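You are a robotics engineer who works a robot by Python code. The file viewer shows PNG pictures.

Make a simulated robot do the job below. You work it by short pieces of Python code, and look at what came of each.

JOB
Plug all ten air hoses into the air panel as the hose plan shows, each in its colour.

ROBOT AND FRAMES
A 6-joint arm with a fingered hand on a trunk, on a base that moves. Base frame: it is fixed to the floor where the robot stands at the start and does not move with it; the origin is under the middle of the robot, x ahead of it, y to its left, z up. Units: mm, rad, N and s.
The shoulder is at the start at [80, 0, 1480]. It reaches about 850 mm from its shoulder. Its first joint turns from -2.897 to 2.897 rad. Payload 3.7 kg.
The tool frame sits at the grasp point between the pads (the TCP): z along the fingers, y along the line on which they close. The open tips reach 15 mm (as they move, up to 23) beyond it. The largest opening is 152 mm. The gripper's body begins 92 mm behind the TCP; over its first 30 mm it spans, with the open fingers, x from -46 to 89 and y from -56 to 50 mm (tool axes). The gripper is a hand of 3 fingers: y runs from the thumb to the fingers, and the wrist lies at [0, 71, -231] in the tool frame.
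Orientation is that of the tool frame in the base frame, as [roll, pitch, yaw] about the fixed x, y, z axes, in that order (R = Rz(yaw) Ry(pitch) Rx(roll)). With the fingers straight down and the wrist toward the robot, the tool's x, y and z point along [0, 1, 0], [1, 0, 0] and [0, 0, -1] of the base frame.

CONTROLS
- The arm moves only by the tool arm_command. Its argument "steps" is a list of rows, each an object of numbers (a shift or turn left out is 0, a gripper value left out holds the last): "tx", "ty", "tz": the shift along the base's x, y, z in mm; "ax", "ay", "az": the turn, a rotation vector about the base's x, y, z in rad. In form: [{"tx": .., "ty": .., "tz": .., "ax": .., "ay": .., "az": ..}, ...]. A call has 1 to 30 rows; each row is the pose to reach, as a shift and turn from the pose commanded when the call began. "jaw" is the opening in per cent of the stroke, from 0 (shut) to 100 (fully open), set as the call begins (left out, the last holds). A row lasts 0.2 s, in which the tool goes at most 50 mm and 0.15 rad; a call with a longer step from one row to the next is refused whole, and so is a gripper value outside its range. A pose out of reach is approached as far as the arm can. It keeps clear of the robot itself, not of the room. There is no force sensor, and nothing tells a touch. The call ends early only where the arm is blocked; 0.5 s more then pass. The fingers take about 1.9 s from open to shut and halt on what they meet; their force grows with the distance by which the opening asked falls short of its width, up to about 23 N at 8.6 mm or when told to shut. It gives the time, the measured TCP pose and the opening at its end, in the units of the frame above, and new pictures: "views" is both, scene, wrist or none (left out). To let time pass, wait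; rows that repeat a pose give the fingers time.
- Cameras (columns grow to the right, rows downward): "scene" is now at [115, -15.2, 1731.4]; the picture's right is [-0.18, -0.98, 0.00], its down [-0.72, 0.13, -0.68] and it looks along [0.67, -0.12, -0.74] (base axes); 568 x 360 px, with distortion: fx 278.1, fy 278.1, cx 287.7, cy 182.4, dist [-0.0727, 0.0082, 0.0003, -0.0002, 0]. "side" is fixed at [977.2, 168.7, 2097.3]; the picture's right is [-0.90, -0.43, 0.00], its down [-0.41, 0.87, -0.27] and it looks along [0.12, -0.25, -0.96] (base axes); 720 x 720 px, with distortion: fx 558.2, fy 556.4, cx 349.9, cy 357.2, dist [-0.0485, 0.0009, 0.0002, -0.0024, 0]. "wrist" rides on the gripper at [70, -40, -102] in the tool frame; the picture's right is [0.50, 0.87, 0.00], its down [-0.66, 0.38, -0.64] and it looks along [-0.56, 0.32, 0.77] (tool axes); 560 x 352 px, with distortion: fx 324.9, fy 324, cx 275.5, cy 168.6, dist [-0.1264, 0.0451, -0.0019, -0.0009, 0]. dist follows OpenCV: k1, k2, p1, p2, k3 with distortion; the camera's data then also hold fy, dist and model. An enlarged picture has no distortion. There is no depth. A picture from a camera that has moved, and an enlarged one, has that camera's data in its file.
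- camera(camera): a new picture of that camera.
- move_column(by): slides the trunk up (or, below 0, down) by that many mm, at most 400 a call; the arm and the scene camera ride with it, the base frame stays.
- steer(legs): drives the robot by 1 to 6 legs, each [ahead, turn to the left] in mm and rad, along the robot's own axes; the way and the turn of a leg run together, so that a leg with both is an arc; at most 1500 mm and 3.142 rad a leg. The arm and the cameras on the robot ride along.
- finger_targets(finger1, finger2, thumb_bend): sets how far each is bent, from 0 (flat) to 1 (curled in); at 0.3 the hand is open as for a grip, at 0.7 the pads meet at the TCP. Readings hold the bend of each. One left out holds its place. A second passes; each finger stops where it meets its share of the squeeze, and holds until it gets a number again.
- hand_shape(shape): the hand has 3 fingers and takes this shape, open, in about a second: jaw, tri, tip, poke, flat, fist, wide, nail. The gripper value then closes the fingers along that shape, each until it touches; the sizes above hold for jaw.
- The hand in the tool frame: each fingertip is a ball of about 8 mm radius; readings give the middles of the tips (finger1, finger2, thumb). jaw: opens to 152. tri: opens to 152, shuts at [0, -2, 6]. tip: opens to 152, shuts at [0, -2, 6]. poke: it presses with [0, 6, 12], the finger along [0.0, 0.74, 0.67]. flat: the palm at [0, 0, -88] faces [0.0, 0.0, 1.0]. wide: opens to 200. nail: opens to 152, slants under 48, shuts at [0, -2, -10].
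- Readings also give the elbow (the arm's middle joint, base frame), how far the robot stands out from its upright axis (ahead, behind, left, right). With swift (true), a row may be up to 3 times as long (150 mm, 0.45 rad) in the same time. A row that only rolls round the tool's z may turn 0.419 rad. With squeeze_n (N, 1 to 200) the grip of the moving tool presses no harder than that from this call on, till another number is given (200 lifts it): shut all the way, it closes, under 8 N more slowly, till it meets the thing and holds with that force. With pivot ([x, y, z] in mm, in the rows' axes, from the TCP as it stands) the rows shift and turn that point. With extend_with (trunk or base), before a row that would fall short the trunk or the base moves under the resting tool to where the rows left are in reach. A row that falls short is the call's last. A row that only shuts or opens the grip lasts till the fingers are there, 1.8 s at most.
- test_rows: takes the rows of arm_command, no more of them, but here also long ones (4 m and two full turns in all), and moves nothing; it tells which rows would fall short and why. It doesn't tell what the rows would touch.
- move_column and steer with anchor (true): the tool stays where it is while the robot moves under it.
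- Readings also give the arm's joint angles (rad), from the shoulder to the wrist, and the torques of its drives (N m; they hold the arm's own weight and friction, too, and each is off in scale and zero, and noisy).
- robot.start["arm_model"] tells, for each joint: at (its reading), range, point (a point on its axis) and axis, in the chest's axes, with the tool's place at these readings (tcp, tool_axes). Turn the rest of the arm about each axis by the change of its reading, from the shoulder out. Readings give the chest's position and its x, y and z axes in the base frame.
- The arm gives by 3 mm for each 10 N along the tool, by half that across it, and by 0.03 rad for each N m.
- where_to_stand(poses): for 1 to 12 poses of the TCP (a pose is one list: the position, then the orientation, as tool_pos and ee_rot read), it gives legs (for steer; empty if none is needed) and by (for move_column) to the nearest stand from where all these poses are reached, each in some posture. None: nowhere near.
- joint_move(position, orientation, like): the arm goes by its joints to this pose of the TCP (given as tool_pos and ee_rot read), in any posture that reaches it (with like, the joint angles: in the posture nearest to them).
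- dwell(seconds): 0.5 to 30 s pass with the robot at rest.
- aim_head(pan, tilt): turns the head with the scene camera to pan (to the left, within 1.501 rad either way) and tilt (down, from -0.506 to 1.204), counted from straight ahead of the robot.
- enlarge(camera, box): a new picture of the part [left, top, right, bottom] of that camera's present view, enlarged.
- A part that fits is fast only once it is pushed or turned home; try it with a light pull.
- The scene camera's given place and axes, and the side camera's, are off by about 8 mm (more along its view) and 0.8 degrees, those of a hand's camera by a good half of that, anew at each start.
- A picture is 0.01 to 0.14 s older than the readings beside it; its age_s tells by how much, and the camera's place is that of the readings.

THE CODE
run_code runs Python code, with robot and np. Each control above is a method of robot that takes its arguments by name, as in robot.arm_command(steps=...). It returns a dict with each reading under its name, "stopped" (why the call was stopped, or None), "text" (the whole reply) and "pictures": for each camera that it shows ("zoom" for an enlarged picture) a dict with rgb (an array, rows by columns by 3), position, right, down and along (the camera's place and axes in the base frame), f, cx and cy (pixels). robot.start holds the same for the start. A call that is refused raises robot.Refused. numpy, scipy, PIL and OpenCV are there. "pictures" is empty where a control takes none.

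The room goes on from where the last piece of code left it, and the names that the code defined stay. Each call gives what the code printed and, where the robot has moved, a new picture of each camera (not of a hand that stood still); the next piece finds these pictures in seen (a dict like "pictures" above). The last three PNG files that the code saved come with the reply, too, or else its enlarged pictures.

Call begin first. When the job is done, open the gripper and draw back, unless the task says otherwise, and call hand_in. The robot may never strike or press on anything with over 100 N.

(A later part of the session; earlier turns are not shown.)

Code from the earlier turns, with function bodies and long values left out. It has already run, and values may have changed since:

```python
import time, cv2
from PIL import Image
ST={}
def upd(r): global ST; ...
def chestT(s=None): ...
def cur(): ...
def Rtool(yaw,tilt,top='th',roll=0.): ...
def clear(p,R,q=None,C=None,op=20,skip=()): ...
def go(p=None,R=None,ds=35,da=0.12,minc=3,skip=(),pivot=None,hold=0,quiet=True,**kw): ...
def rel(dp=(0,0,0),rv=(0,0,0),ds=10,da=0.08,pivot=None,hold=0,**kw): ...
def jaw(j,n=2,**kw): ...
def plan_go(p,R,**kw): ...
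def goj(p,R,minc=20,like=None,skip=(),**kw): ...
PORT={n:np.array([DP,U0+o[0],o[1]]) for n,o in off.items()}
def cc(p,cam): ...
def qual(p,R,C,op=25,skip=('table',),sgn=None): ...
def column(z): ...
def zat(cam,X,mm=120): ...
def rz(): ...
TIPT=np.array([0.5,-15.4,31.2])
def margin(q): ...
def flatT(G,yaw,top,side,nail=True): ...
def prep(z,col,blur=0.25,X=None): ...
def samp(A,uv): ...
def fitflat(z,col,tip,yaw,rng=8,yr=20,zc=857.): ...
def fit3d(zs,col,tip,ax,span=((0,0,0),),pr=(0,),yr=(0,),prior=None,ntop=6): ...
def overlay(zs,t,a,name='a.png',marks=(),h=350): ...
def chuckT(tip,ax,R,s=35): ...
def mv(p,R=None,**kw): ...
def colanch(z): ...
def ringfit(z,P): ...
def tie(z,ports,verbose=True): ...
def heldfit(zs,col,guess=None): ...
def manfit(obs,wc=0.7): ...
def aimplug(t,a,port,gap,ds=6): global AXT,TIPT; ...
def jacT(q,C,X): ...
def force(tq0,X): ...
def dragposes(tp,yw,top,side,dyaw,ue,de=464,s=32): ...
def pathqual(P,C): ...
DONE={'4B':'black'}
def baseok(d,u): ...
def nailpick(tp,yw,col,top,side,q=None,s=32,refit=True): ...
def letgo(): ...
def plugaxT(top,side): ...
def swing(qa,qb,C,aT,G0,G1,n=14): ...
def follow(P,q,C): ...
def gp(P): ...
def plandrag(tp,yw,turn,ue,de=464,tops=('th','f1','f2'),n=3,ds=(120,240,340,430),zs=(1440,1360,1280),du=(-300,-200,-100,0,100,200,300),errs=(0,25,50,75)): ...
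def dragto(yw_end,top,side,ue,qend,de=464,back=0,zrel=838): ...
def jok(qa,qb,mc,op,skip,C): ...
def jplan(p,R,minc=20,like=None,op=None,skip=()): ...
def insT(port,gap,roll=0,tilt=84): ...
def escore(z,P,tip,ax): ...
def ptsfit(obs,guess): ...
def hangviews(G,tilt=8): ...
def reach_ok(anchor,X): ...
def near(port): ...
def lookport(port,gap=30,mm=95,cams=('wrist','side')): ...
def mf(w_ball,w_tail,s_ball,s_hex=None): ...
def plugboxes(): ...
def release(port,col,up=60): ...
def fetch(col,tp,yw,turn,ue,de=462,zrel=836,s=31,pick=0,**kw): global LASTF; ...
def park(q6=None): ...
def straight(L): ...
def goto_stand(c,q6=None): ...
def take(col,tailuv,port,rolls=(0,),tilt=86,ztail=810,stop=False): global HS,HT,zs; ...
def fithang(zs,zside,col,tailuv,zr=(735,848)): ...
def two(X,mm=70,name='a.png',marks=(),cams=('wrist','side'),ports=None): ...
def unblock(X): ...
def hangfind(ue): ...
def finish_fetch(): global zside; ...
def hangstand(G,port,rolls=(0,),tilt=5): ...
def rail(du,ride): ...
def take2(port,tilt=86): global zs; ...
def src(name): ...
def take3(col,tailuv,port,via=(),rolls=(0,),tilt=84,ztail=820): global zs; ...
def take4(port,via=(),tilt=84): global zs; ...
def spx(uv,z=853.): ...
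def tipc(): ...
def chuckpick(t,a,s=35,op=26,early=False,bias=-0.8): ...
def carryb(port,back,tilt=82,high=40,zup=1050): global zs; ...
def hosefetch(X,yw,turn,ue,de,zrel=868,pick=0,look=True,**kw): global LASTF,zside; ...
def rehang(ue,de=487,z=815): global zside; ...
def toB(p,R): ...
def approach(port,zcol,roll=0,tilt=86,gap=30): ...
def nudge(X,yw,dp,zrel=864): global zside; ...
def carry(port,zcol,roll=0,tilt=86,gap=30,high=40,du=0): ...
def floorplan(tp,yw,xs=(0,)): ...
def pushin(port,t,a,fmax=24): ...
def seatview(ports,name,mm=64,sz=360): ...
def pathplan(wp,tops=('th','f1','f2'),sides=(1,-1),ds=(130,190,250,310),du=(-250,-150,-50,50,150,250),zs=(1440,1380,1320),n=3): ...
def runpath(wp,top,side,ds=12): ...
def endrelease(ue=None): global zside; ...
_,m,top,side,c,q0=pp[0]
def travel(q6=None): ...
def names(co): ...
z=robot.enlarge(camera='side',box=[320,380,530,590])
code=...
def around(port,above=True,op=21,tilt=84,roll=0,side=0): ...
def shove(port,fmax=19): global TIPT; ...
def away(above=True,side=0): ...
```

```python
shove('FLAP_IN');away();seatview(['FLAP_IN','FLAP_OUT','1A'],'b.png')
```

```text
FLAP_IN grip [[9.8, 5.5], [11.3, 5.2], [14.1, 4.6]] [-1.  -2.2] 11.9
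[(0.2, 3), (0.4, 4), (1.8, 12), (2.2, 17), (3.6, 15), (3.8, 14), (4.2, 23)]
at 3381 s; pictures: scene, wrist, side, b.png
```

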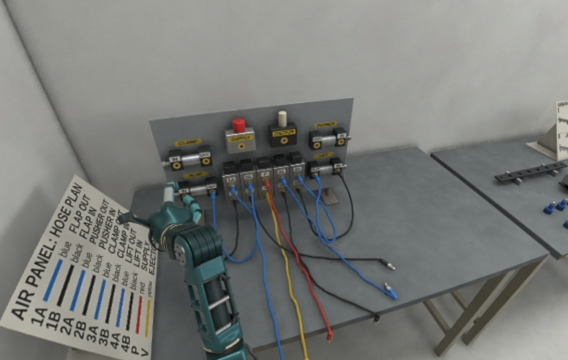

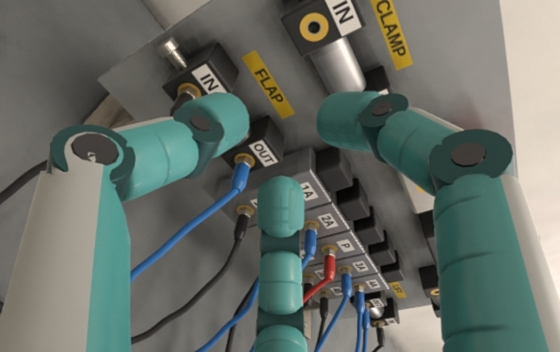

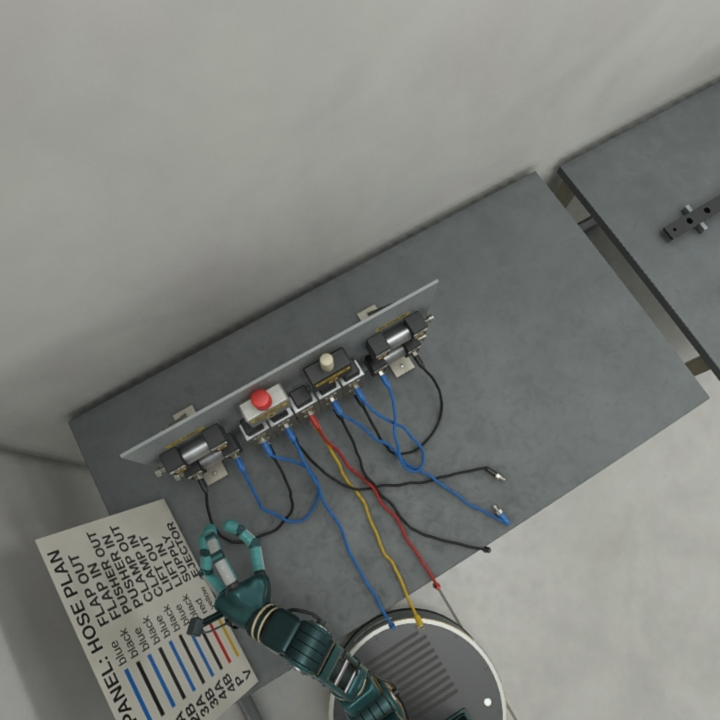

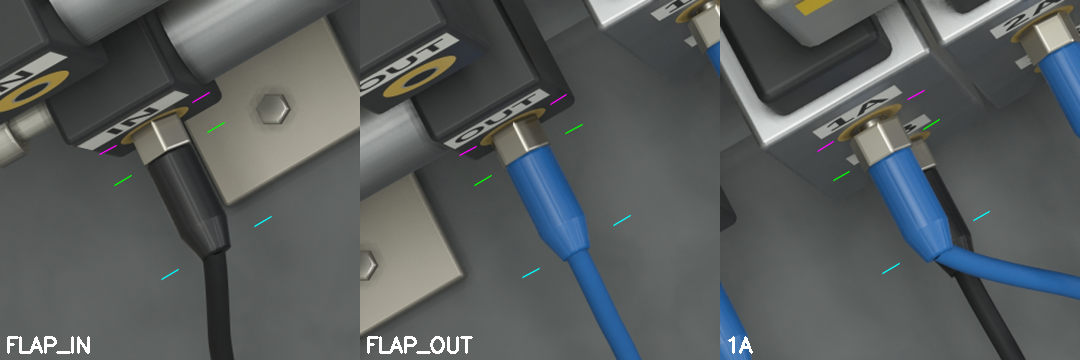

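```python
ims=[]
for n in ('FLAP_OUT','1A'):
    zs=around(n);ims.append(zs[0]['rgb']);shove(n);away()
Image.fromarray(np.hstack(ims)).save('a.png')
seatview(['FLAP_OUT','1A','1B'],'b.png')
```

```text
wrist no ring
side [('CLAMP_OUT', np.float64(0.62))] [0.1 0.1 0. ]
FLAP_OUT grip [[12.7, 6.6], [11.7, 6.1], [11.0, 5.8]] [0.6 0.8] 11.8
[(-0.6, 3), (1.2, 5), (1.4, 13), (1.8, 21)]
wrist no ring
side no ring
1A grip [[11.3, 4.8], [12.0, 6.9], [11.9, 5.8]] [-0.4 -0.2] 11.8
[(0.4, 4), (1.5, 8), (0.3, 13), (2.0, 19)]
at 3422 s; pictures: scene, wrist, side, a.png, b.png
```

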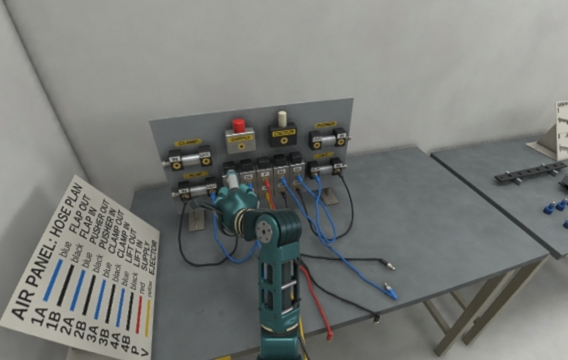

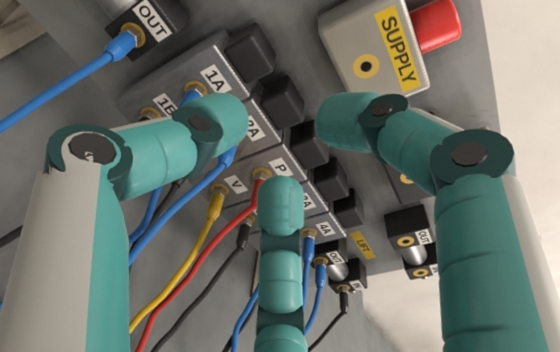

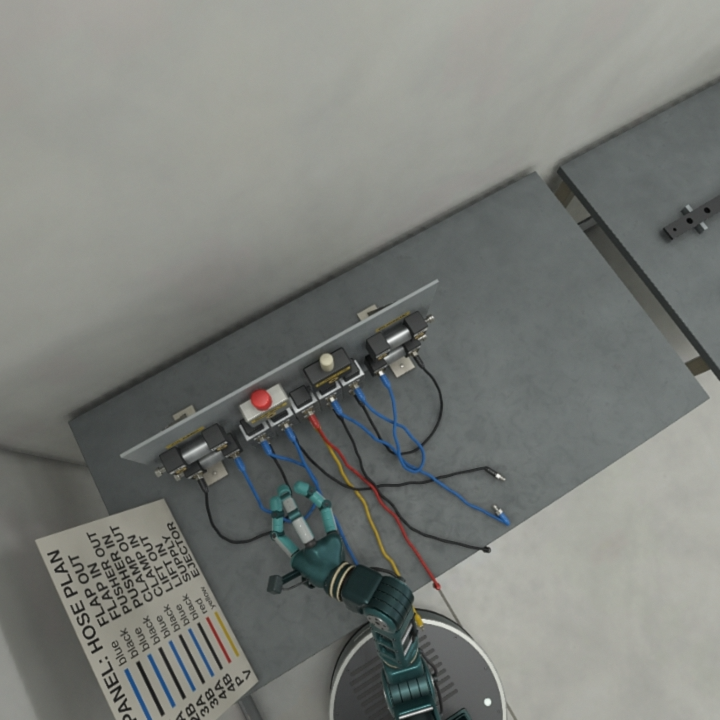

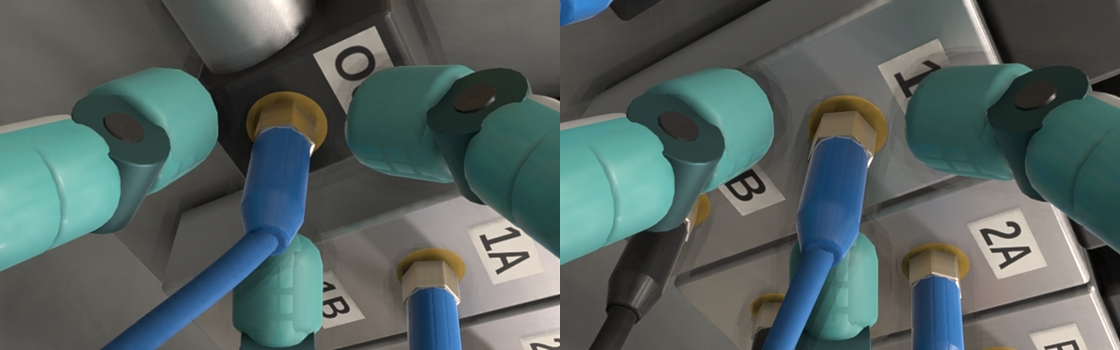

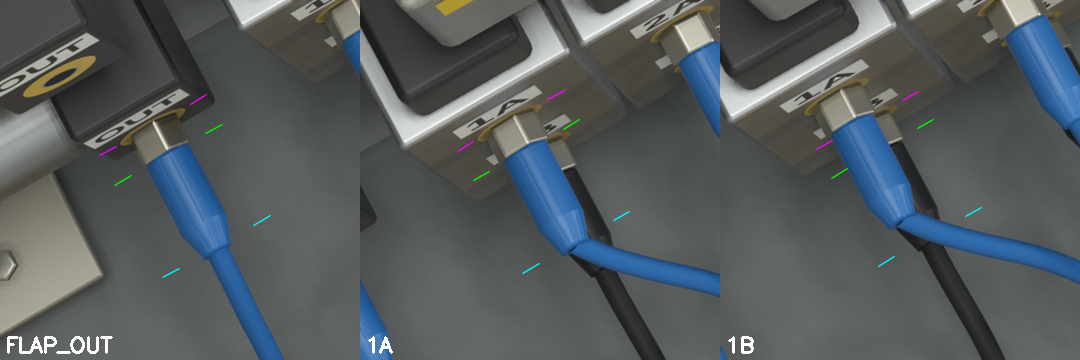

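```python
def seatw(ports,name,mm=60):
    ims=[]
    for n in ports:
        P=PORT[n];z=zat('wrist',P-[12,0,0],mm);im=z['rgb'].copy()
        cv2.putText(im,n,(5,340),cv2.FONT_HERSHEY_SIMPLEX,0.9,(255,255,255),2);ims.append(cv2.resize(im,(373,233),interpolation=cv2.INTER_AREA))
    while len(ims)%3:ims.append(np.zeros_like(ims[0]))
    Image.fromarray(np.vstack([np.hstack(ims[i:i+3]) for i in range(0,len(ims),3)])).save(name)
jaw(60,n=2)
p,R=cur();print(p)
R2=Rtool(0,84,'f1');tgt=np.array([870,790,1095.]);c_=plan_go(tgt,R2);print(c_)
go(tgt,R2,ds=12)
seatw(['1B','2B','V','P','3B','4B'],'a.png',70)
```

```text
[ 808.008  764.094 1101.1  ]
{'ok': True, 'clear': (53.5, 'parts', 0, 3), 'margin': 0.45, 'jump': np.float64(0.07), 'q': array([ 0.17 ,  0.635,  0.   ,  1.762,  0.742, -1.44 ,  0.698])}
at 3425 s; pictures: scene, wrist, side, a.png
```

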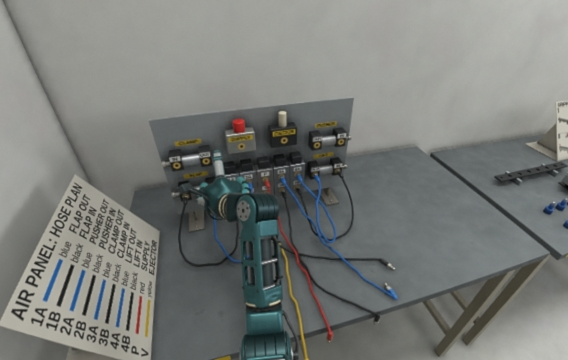

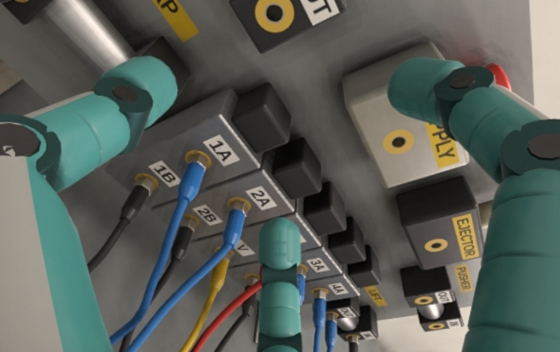

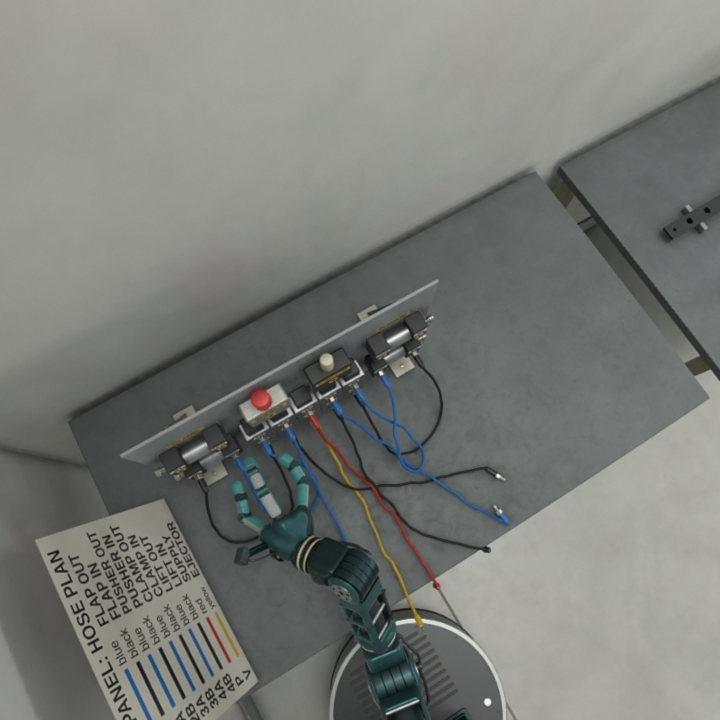

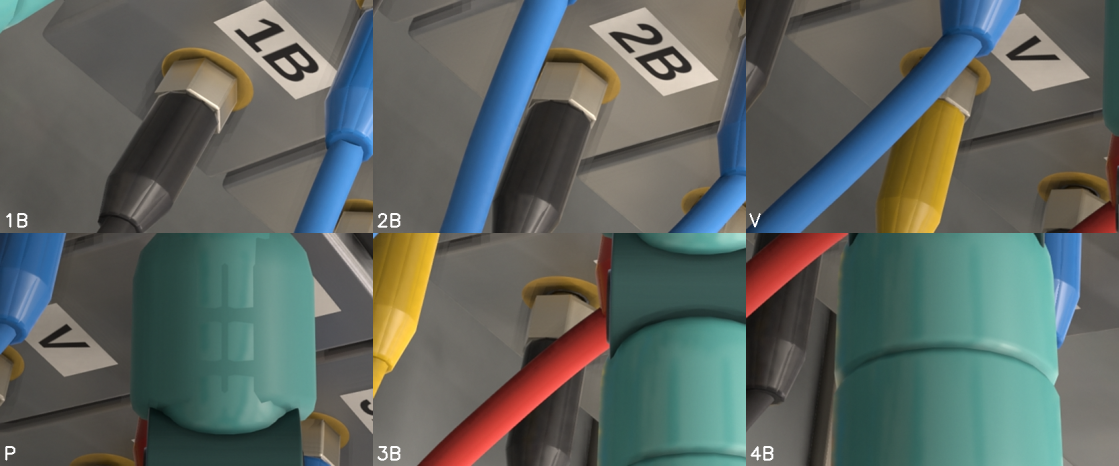

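```python
go(np.array([800,740,1100.]),R2,ds=15)
zs=around('P');im1=zs[0]['rgb'];shove('P');away()
zs=around('3B',above=False,tilt=82)
Image.fromarray(im1).save('b.png')
```

```text
wrist no ring
side no ring
P grip [[11.1, 4.8], [13.7, 6.0], [10.7, 5.6]] [-1.5  1.2] 11.9
[(0.4, 4), (0.6, 9), (1.3, 14), (3.7, 17), (4.8, 21)]
Traceback (most recent call last):
  File "code226", line 3, in <module>
    zs=around('3B',above=False,tilt=82)
RuntimeError: {'ok': True, 'clear': (-6.1, 'pl_3A', 4, 1), 'margin': 0.74, 'jump': np.float64(0.11), 'q': array([ 0.494,  0.841,  0.   ,  0.8  ,  1.073, -1.228, -0.073])}
at 3459 s; pictures: scene, wrist, side, a.png
```

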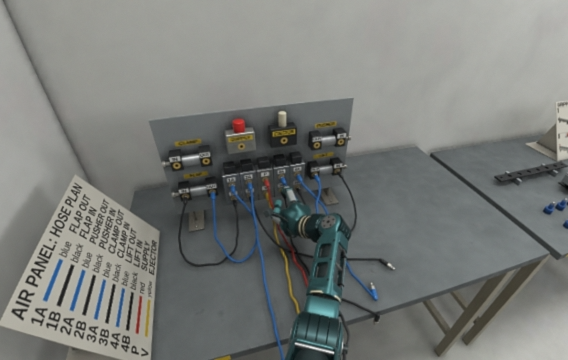

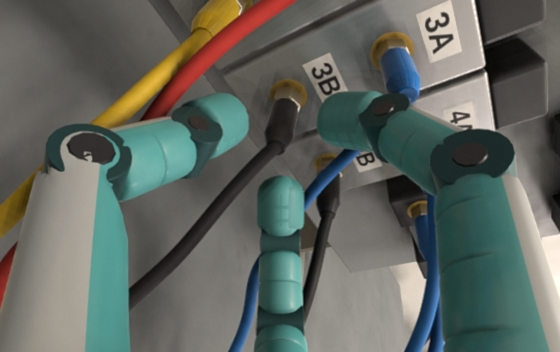

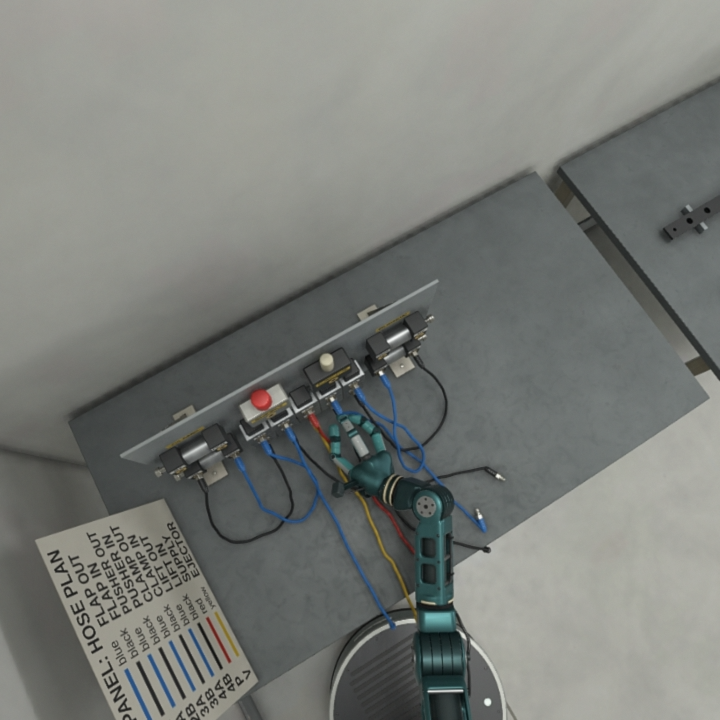

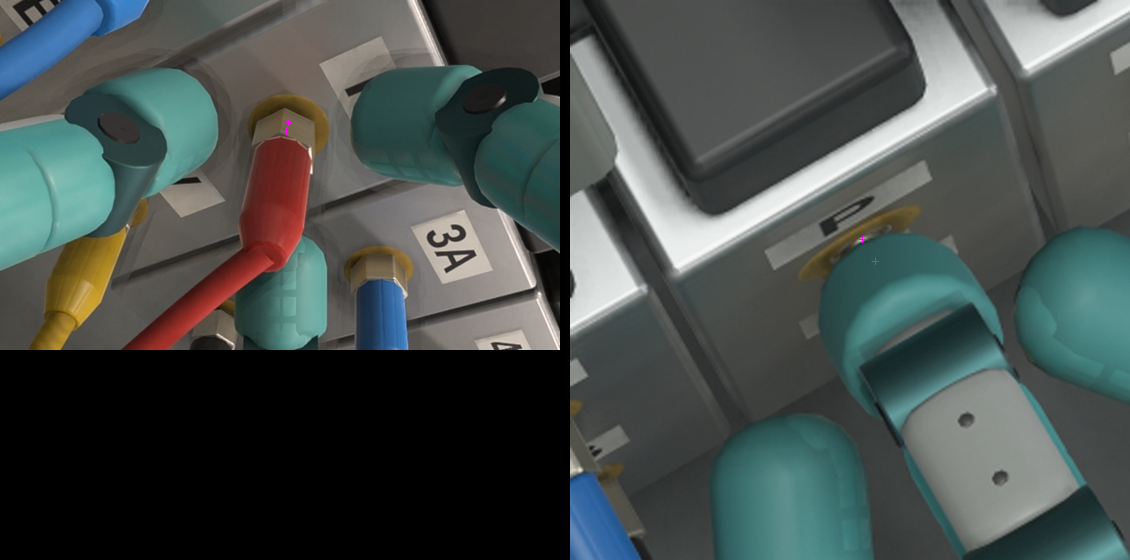

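```python
for op in (13,15,17):
    for tl in (86,90,94):
        p,R=insT('3B',-14,0,tl);print(op,tl,clear(p+[3,0,0],R,op=op*1.52,skip=('pl_3B',)),round(float(qual(p,R,chestT())[0]),2))
```

```text
13 86 (-0.9, 'pl_3A', 4) 0.19
13 90 (1.5, 'pl_3A', 4) 0.15
13 94 (4.2, 'pl_3A', 4) 0.1
15 86 (-1.9, 'pl_3A', 4) 0.19
15 90 (0.6, 'pl_3A', 4) 0.15
15 94 (3.4, 'pl_3A', 4) 0.1
17 86 (-2.9, 'pl_3A', 4) 0.19
17 90 (-0.3, 'pl_3A', 4) 0.15
17 94 (2.7, 'pl_3A', 4) 0.1
at 3459 s; pictures: none, as the robot has not moved
```

```python
p,R=insT('3B',-13,0,94);sk=('pl_3B',)
jaw(17,n=2);go(p+[-30,0,0],R,ds=6,da=0.05,skip=sk,minc=0);go(p+[-10,0,-0.5],R,ds=5,skip=sk,minc=0);go(p+[0,0,-0.5],R,ds=4,skip=sk,minc=0,hold=1)
zs=lookport('3B',gap=0,mm=90)
code='''
def shove(port,fmax=19,op=21):
    global TIPT
    P=PORT[port];jaw(0,n=5,squeeze_n=200);c,r=tipc();print(port,'grip',rz(),np.round(c,1),round(r,1))
    if not 9.8<r<13.5:
        jaw(op,n=3);print('odd grip');return False
    p0,R0=cur();TIPT=R0.T@(P-p0);tq0=np.array(ST['joint torques']);log=[]
    for i in range(10):
        rel([2.5,0,0],hold=1);p1,R1=cur();F=force(tq0,p1+R1@TIPT);log.append((round(float(p1[0]-p0[0]),1),round(float(F[0]))))
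        if F[0]>fmax and i>=3:break
    print(log);rel([-max(F[0]-5,0)*0.4,0,0],ds=3,hold=1);jaw(op,n=3);return True
'''
open('lib37.py','w').write(code);exec(code)
shove('3B',22,17);away(False)
seatview(['P','3B','2A'],'b.png')
```

```text
wrist no ring
side no ring
3B grip [[11.0, 5.3], [13.1, 6.3], [10.1, 5.4]] [-1.2  1.3] 11.5
[(0.3, 6), (0.6, 9), (-0.3, 16), (0.8, 16), (1.3, 21), (1.8, 26)]
at 3478 s; pictures: scene, wrist, side, a.png, b.png
```

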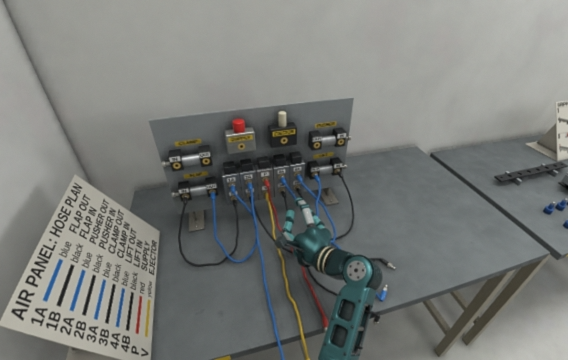

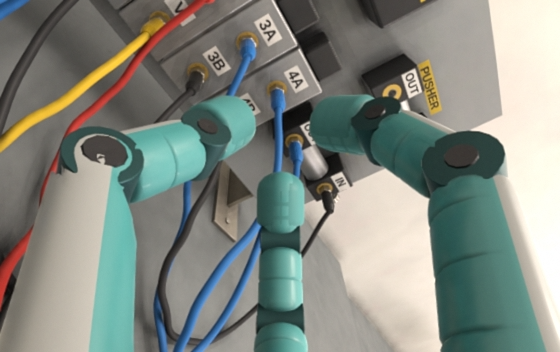

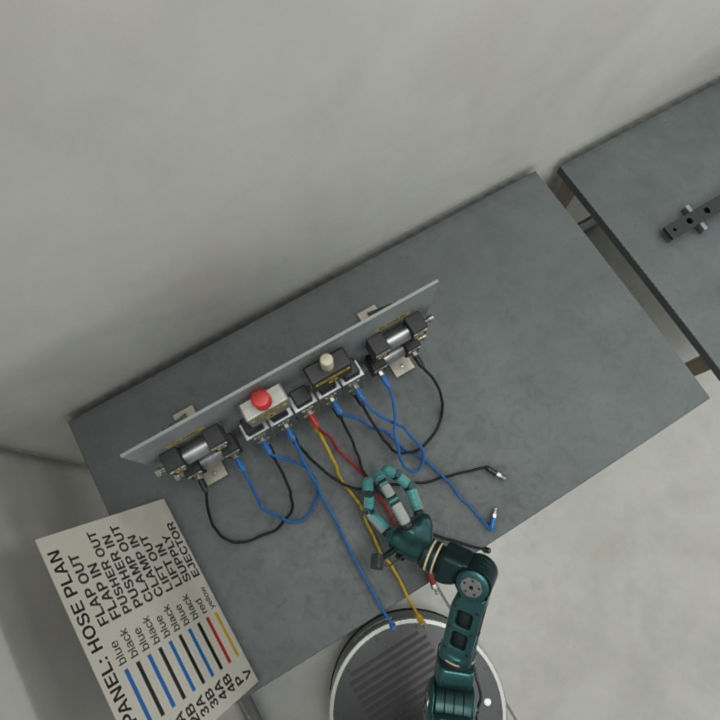

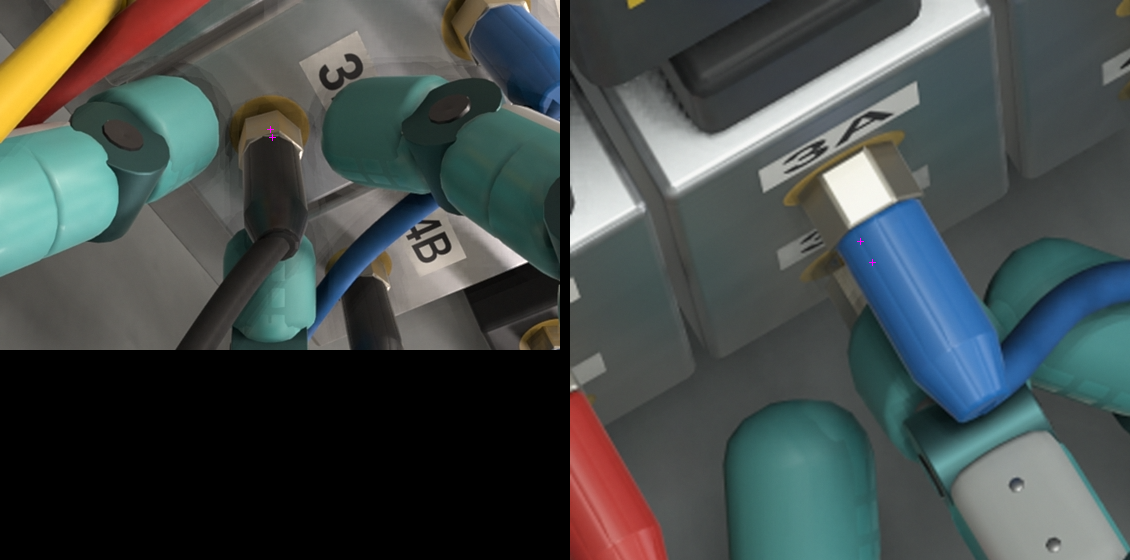

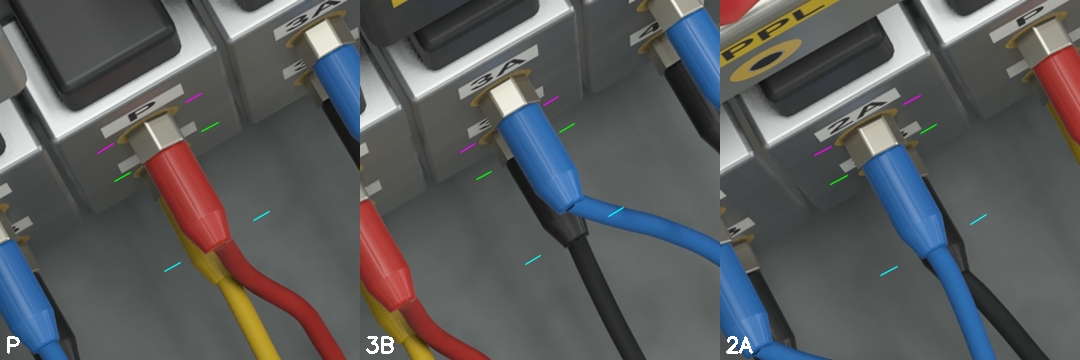

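```python
park(-1.5);zside=hangfind(720)
```

```text
at 3485 s; pictures: scene, wrist, side, c.png
```

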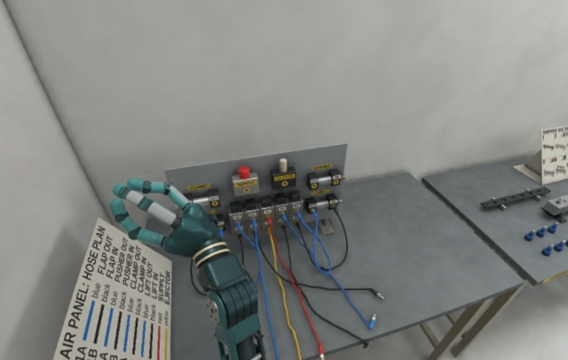

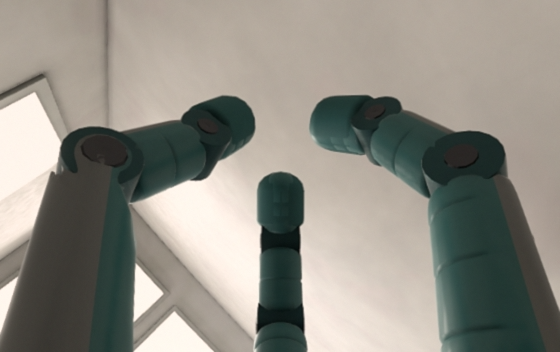

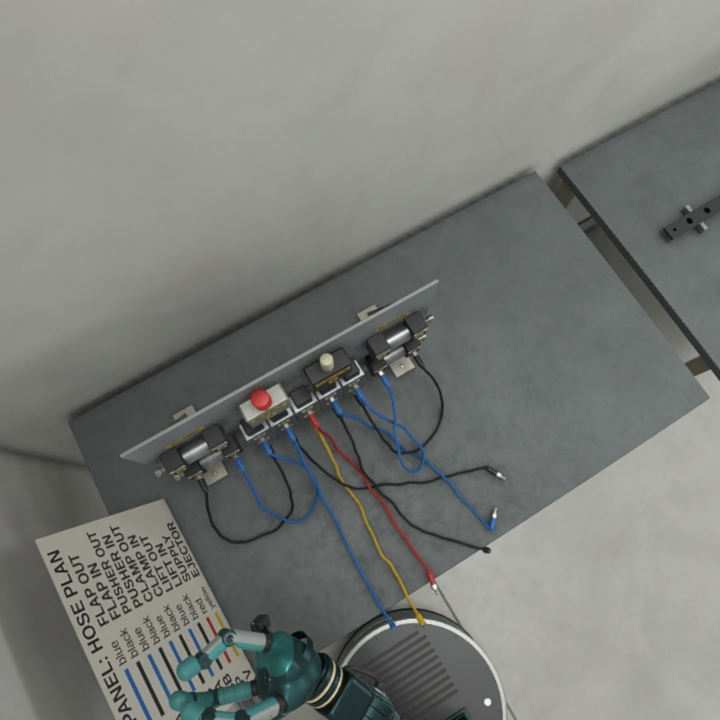

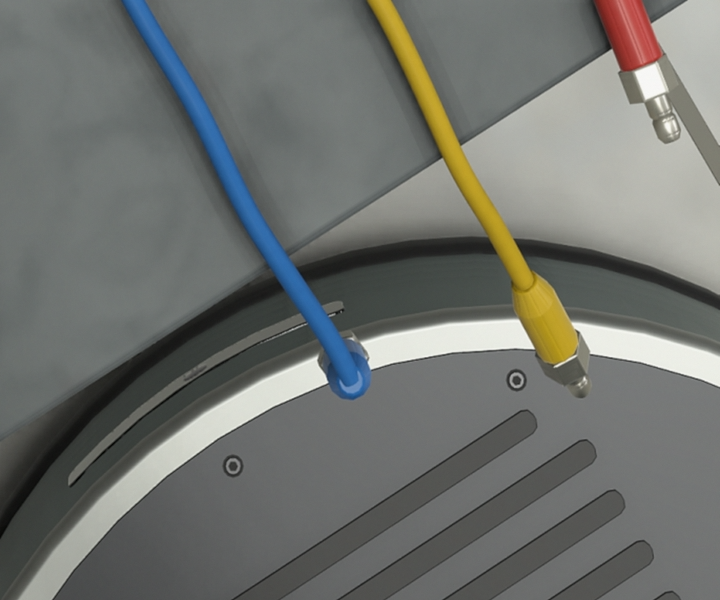

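```python
chuckpick.__defaults__=(35,23,True,-2.0)
APPOFF=np.zeros(3);PULL=0
take3('blue',(348,380),'PUSH_OUT',tilt=84,ztail=832)
```

```text
(0.31, 0.45, (138, 801, 0, 1440), 1360, 0, -307)
hang tip [491.2 723.3 784.1] dir [-71.2 -86.8] [0.71 0.54 0.33]
check the fit
tilt -1 misalign 0
 grip [[9.5, 4.8], [13.0, 5.3], [12.8, 5.0]] [-2.1 -1.2] 11.9
[[9.5, 4.8], [13.0, 5.3], [12.8, 5.0]] 11.4
base [ 138.  800. 1442.] 88.9 moved [  1.8 -12.9  -0.2]
base [ 132.  498. 1443.] 2.5 moved [-2.5 26.5  0.1]
[[7.9, 4.7], [13.5, 5.5], [13.3, 5.0]] [ 0.206  0.492  0.     1.555  0.806 -1.185  0.456]
wrist [('PUSH_OUT', np.float64(1.0)), ('PUSH_IN', np.float64(0.33))] [-0.5 -1.1 -0.3]
side [('PUSH_OUT', np.float64(0.9))] [ 0.4  0.7 -0. ]
at 3551 s; pictures: scene, wrist, side, c.png, b.png, a.png
```

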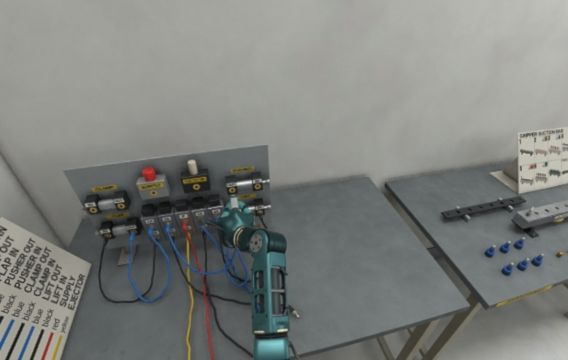

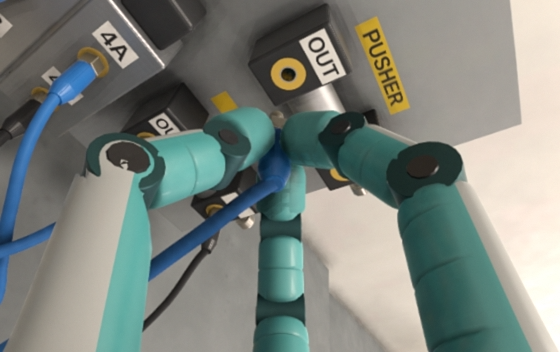

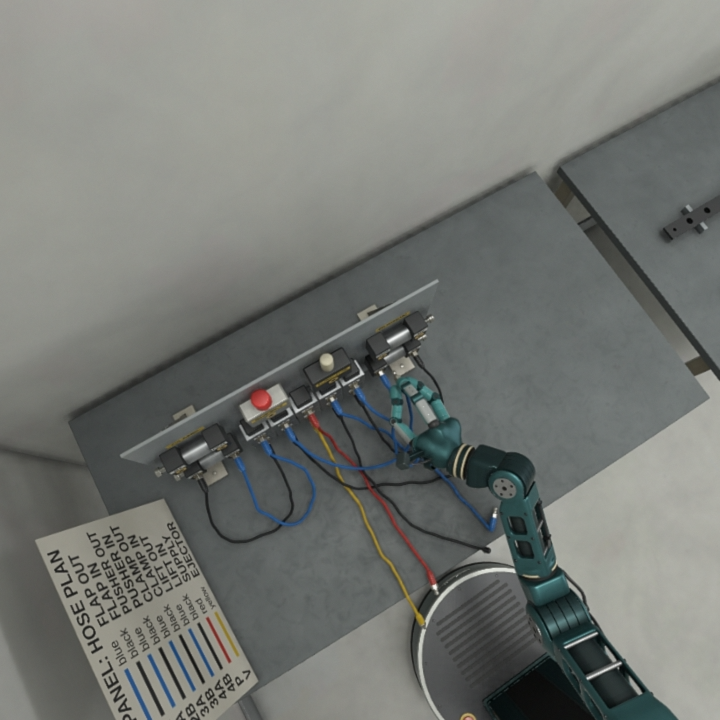

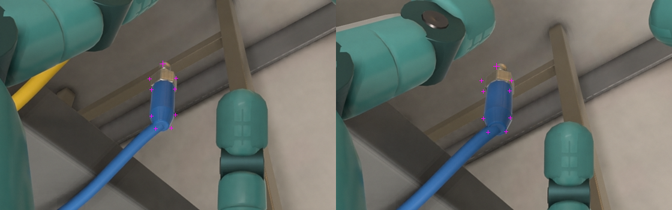

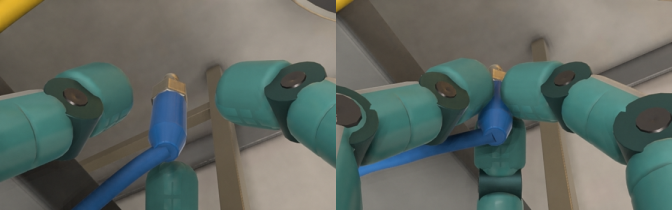

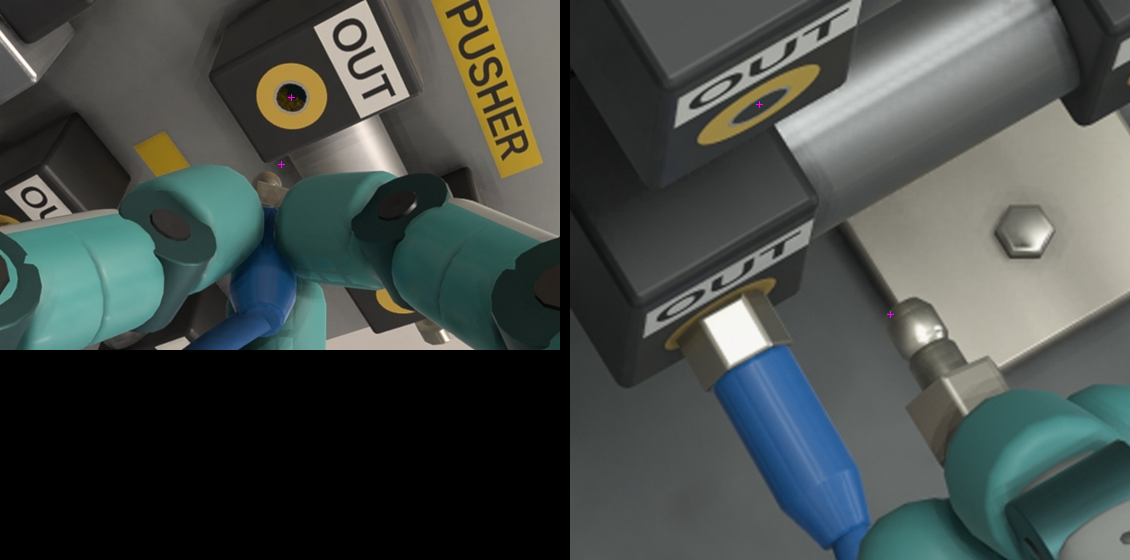

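```python
t,a=mf((268,186),(260,320),(917,325),(950,381)); ok=pushin('PUSH_OUT',t,a)
print(ok,rz())
if ok:
    release('PUSH_OUT','blue'); park(0); unblock(np.array([620,520,857.]))
    z=robot.enlarge(camera='side',box=[280,370,540,630]);zb=cc(z['pictures']['zoom'],'side');Image.fromarray(zb['rgb']).save('b.png')
```

```text
tip [ 911.6  490.5 1099.5] dir [-1.2 -4.8] s 35.3 off [0.1 0.7 1.3] rel tool 1.8 res [ 0.1  0.1 -0.4 -0.5  0.1 -0.1  0.4  0.5]
push [(-2.8, -1), (1.9, -4), (3.6, 0), (5.6, 2), (7.4, 6), (9.1, 4), (8.8, 7), (10.2, 11), (10.8, 11), (15.1, 11), (15.5, 19), (15.7, 22), (18.4, 18), (19.3, 24), (26.2, 14)] lat [-2.6 12. ] [  0.5 -10.8]
pull [(25.2, 2), (23.9, -1), (23.0, 1), (22.6, -6), (18.0, -1)]
False [[3.8, 5.7], [7.8, 5.4], [7.2, 5.9]]
at 3571 s; pictures: scene, wrist, side
```

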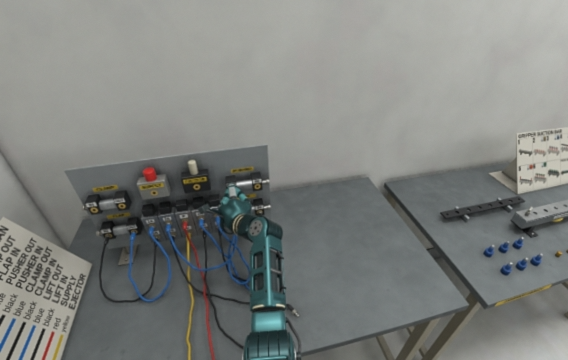

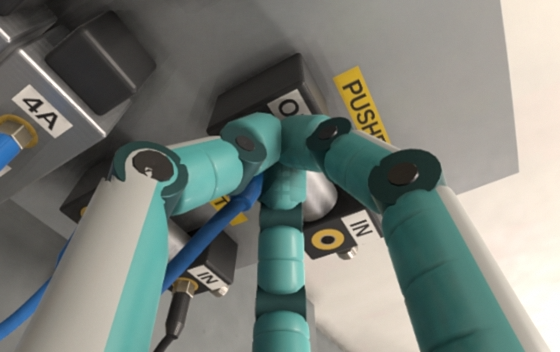

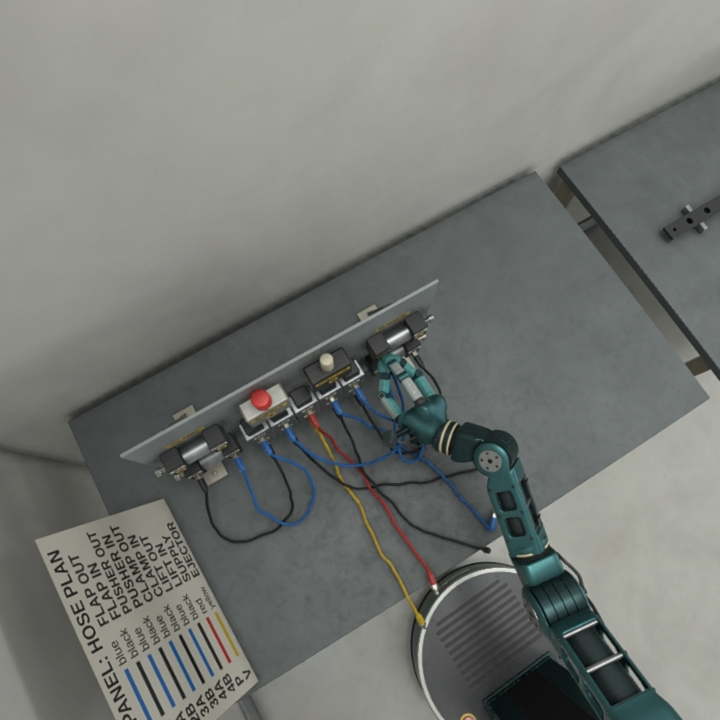

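```python
rel([-6,0,8],ds=4);rel([-30,0,14],ds=7);jaw(22,n=3);rel([-40,0,40],ds=12);print(cur()[0])
seatview(['PUSH_OUT','LIFT_OUT','4A'],'b.png');z=zat('wrist',PORT['PUSH_OUT']-[20,0,0],90);Image.fromarray(z['rgb']).save('a.png')
```

```text
[ 851.289  492.358 1169.4  ]
at 3576 s; pictures: scene, wrist, side, b.png, a.png
```

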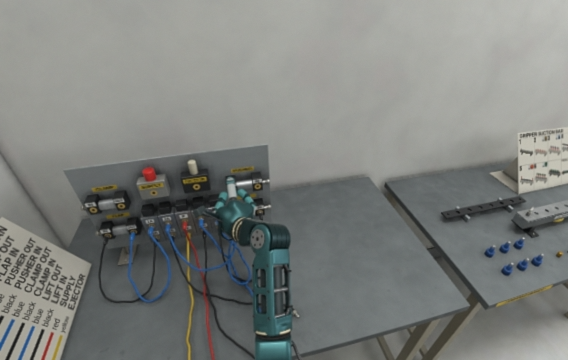

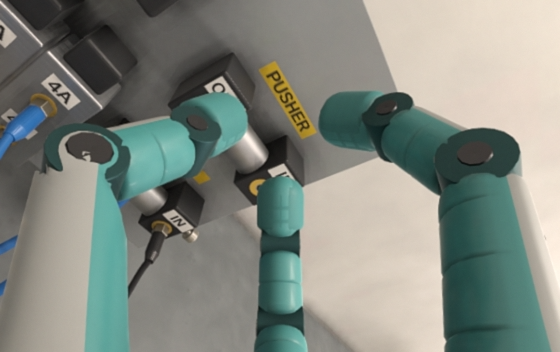

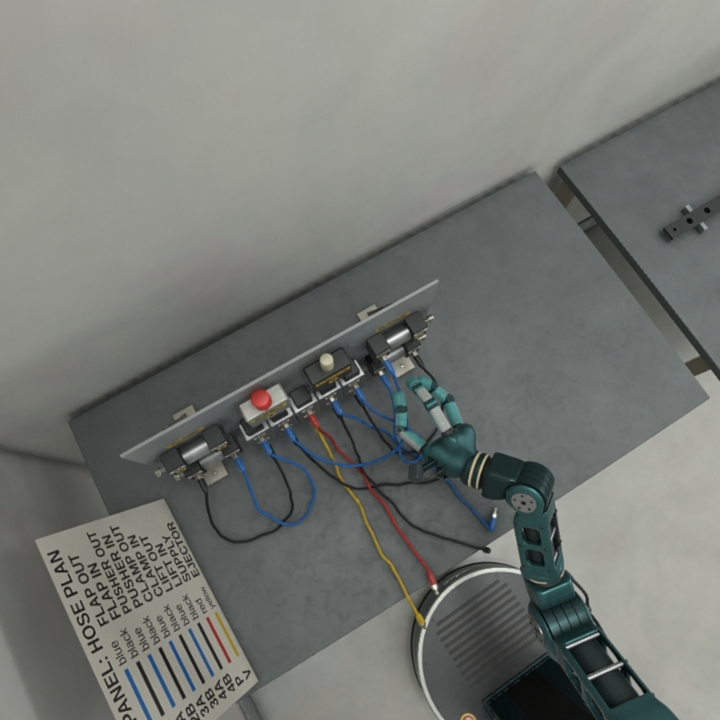

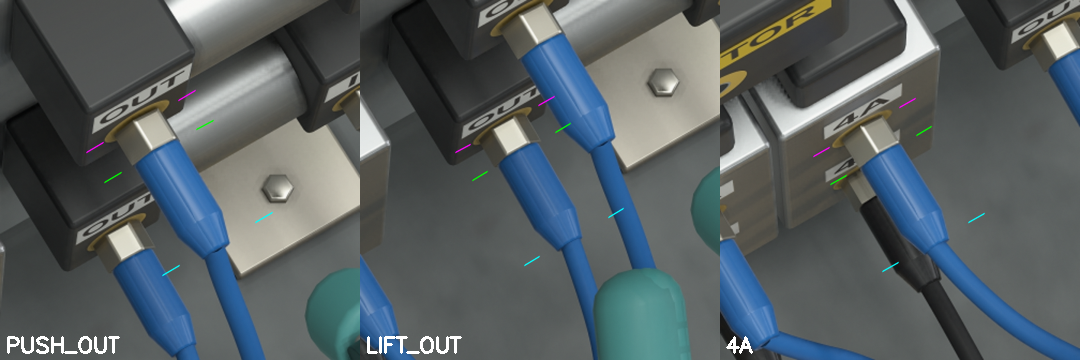

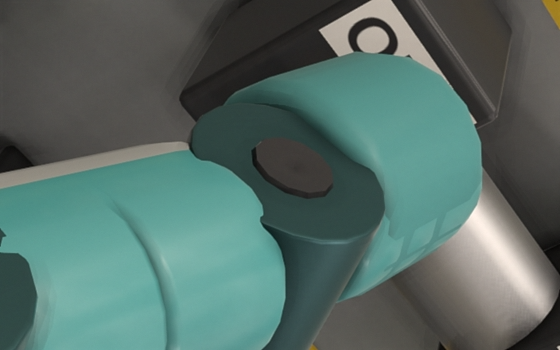

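```python
code='''
def pulltest(port,op=21):
    global TIPT
    P=PORT[port];jaw(0,n=5,squeeze_n=200);c,r=tipc();print(port,'grip',rz(),np.round(c,1),round(r,1))
    if not 9.8<r<13.5:
        jaw(op,n=3);print('odd grip');return False
    p0,R0=cur();TIPT=R0.T@(P-p0);tq0=np.array(ST['joint torques']);log=[]
    def state():
        p1,R1=cur();F=force(tq0,p1+R1@TIPT);log.append((round(float(p1[0]-p0[0]),1),round(float(F[0]))));return p1[0]-p0[0],F[0]
    for i in range(6):
        rel([-2.5,0,0],hold=1);x,F=state()
        if F<-7 or x<-5:break
    held=F<-7 and x>-5;print('pull',log);log=[]
    rel([2.5*(i+1),0,0],ds=3,hold=1)
    for i in range(8):
        rel([2.5,0,0],hold=1);x,F=state()
        if F>18:break
    print('push',log);rel([-max(F-5,0)*0.4,0,0],ds=3,hold=1);jaw(op,n=3);return held
'''
open('lib38.py','w').write(code);exec(code);pushin.__defaults__=(21,)
DONE['PUSH_OUT']='blue';plugboxes()
zs=around('PUSH_OUT');print(pulltest('PUSH_OUT'));away();park(0);unblock(np.array([620,520,857.]))
seatview(['PUSH_OUT','2A','2B'],'c.png')
z=robot.enlarge(camera='side',box=[280,370,540,630]);zb=cc(z['pictures']['zoom'],'side');Image.fromarray(zb['rgb']).save('b.png')
```

```text
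wrist [('PUSH_IN', np.float64(0.92))] [-1.1 -0.9 -0. ]
side no ring
PUSH_OUT grip [[12.2, 6.3], [12.1, 5.9], [11.0, 5.7]] [0.  0.8] 11.8
pull [(-0.2, -5), (0.0, -8)]
push [(0.3, 6), (0.6, 9), (0.3, 20)]
True
at 3602 s; pictures: scene, wrist, side, a.png, c.png, b.png
```

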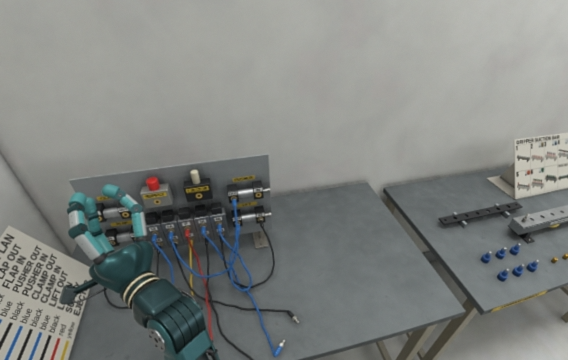

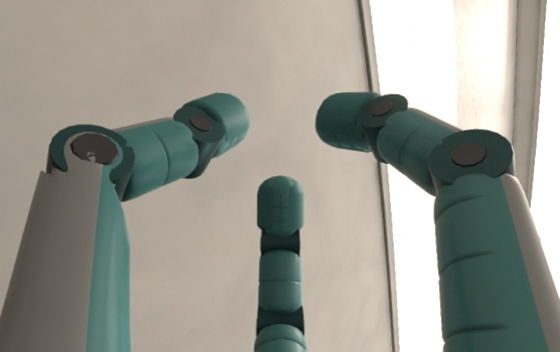

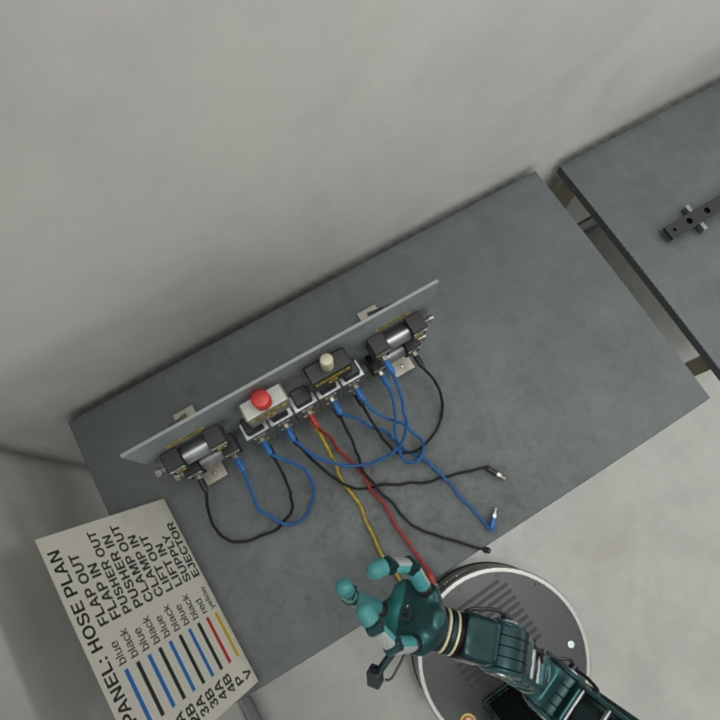

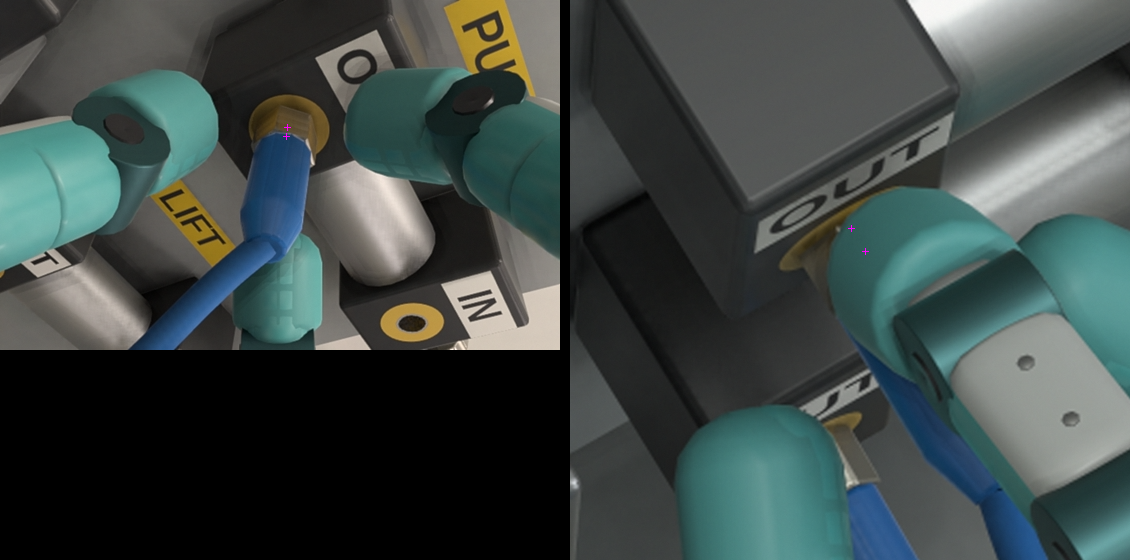

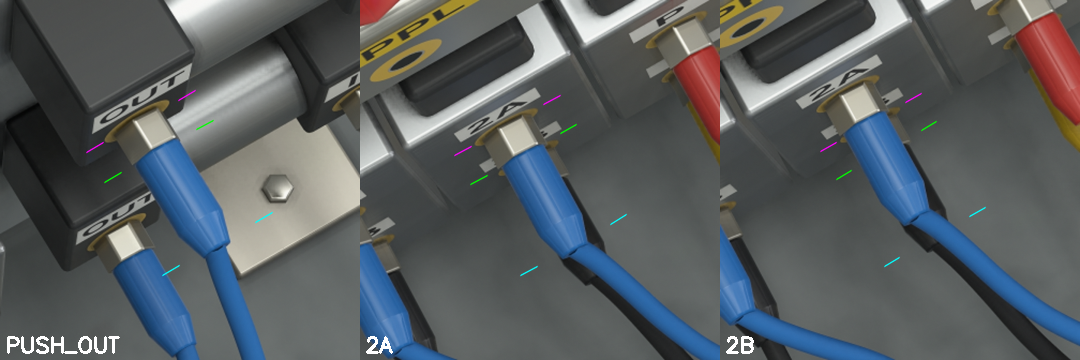

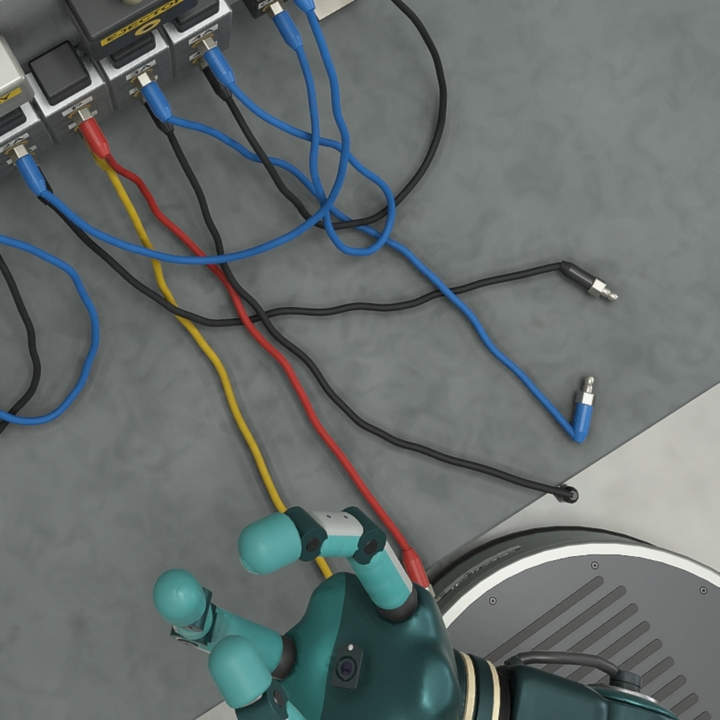

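```python
z=robot.enlarge(camera='side',box=[345,395,445,495]);zc_=zat('scene',np.array([790,520,900.]),260)
```

```text
at 3602 s; pictures: 2815_zoom.png, 2817_zoom.png
```

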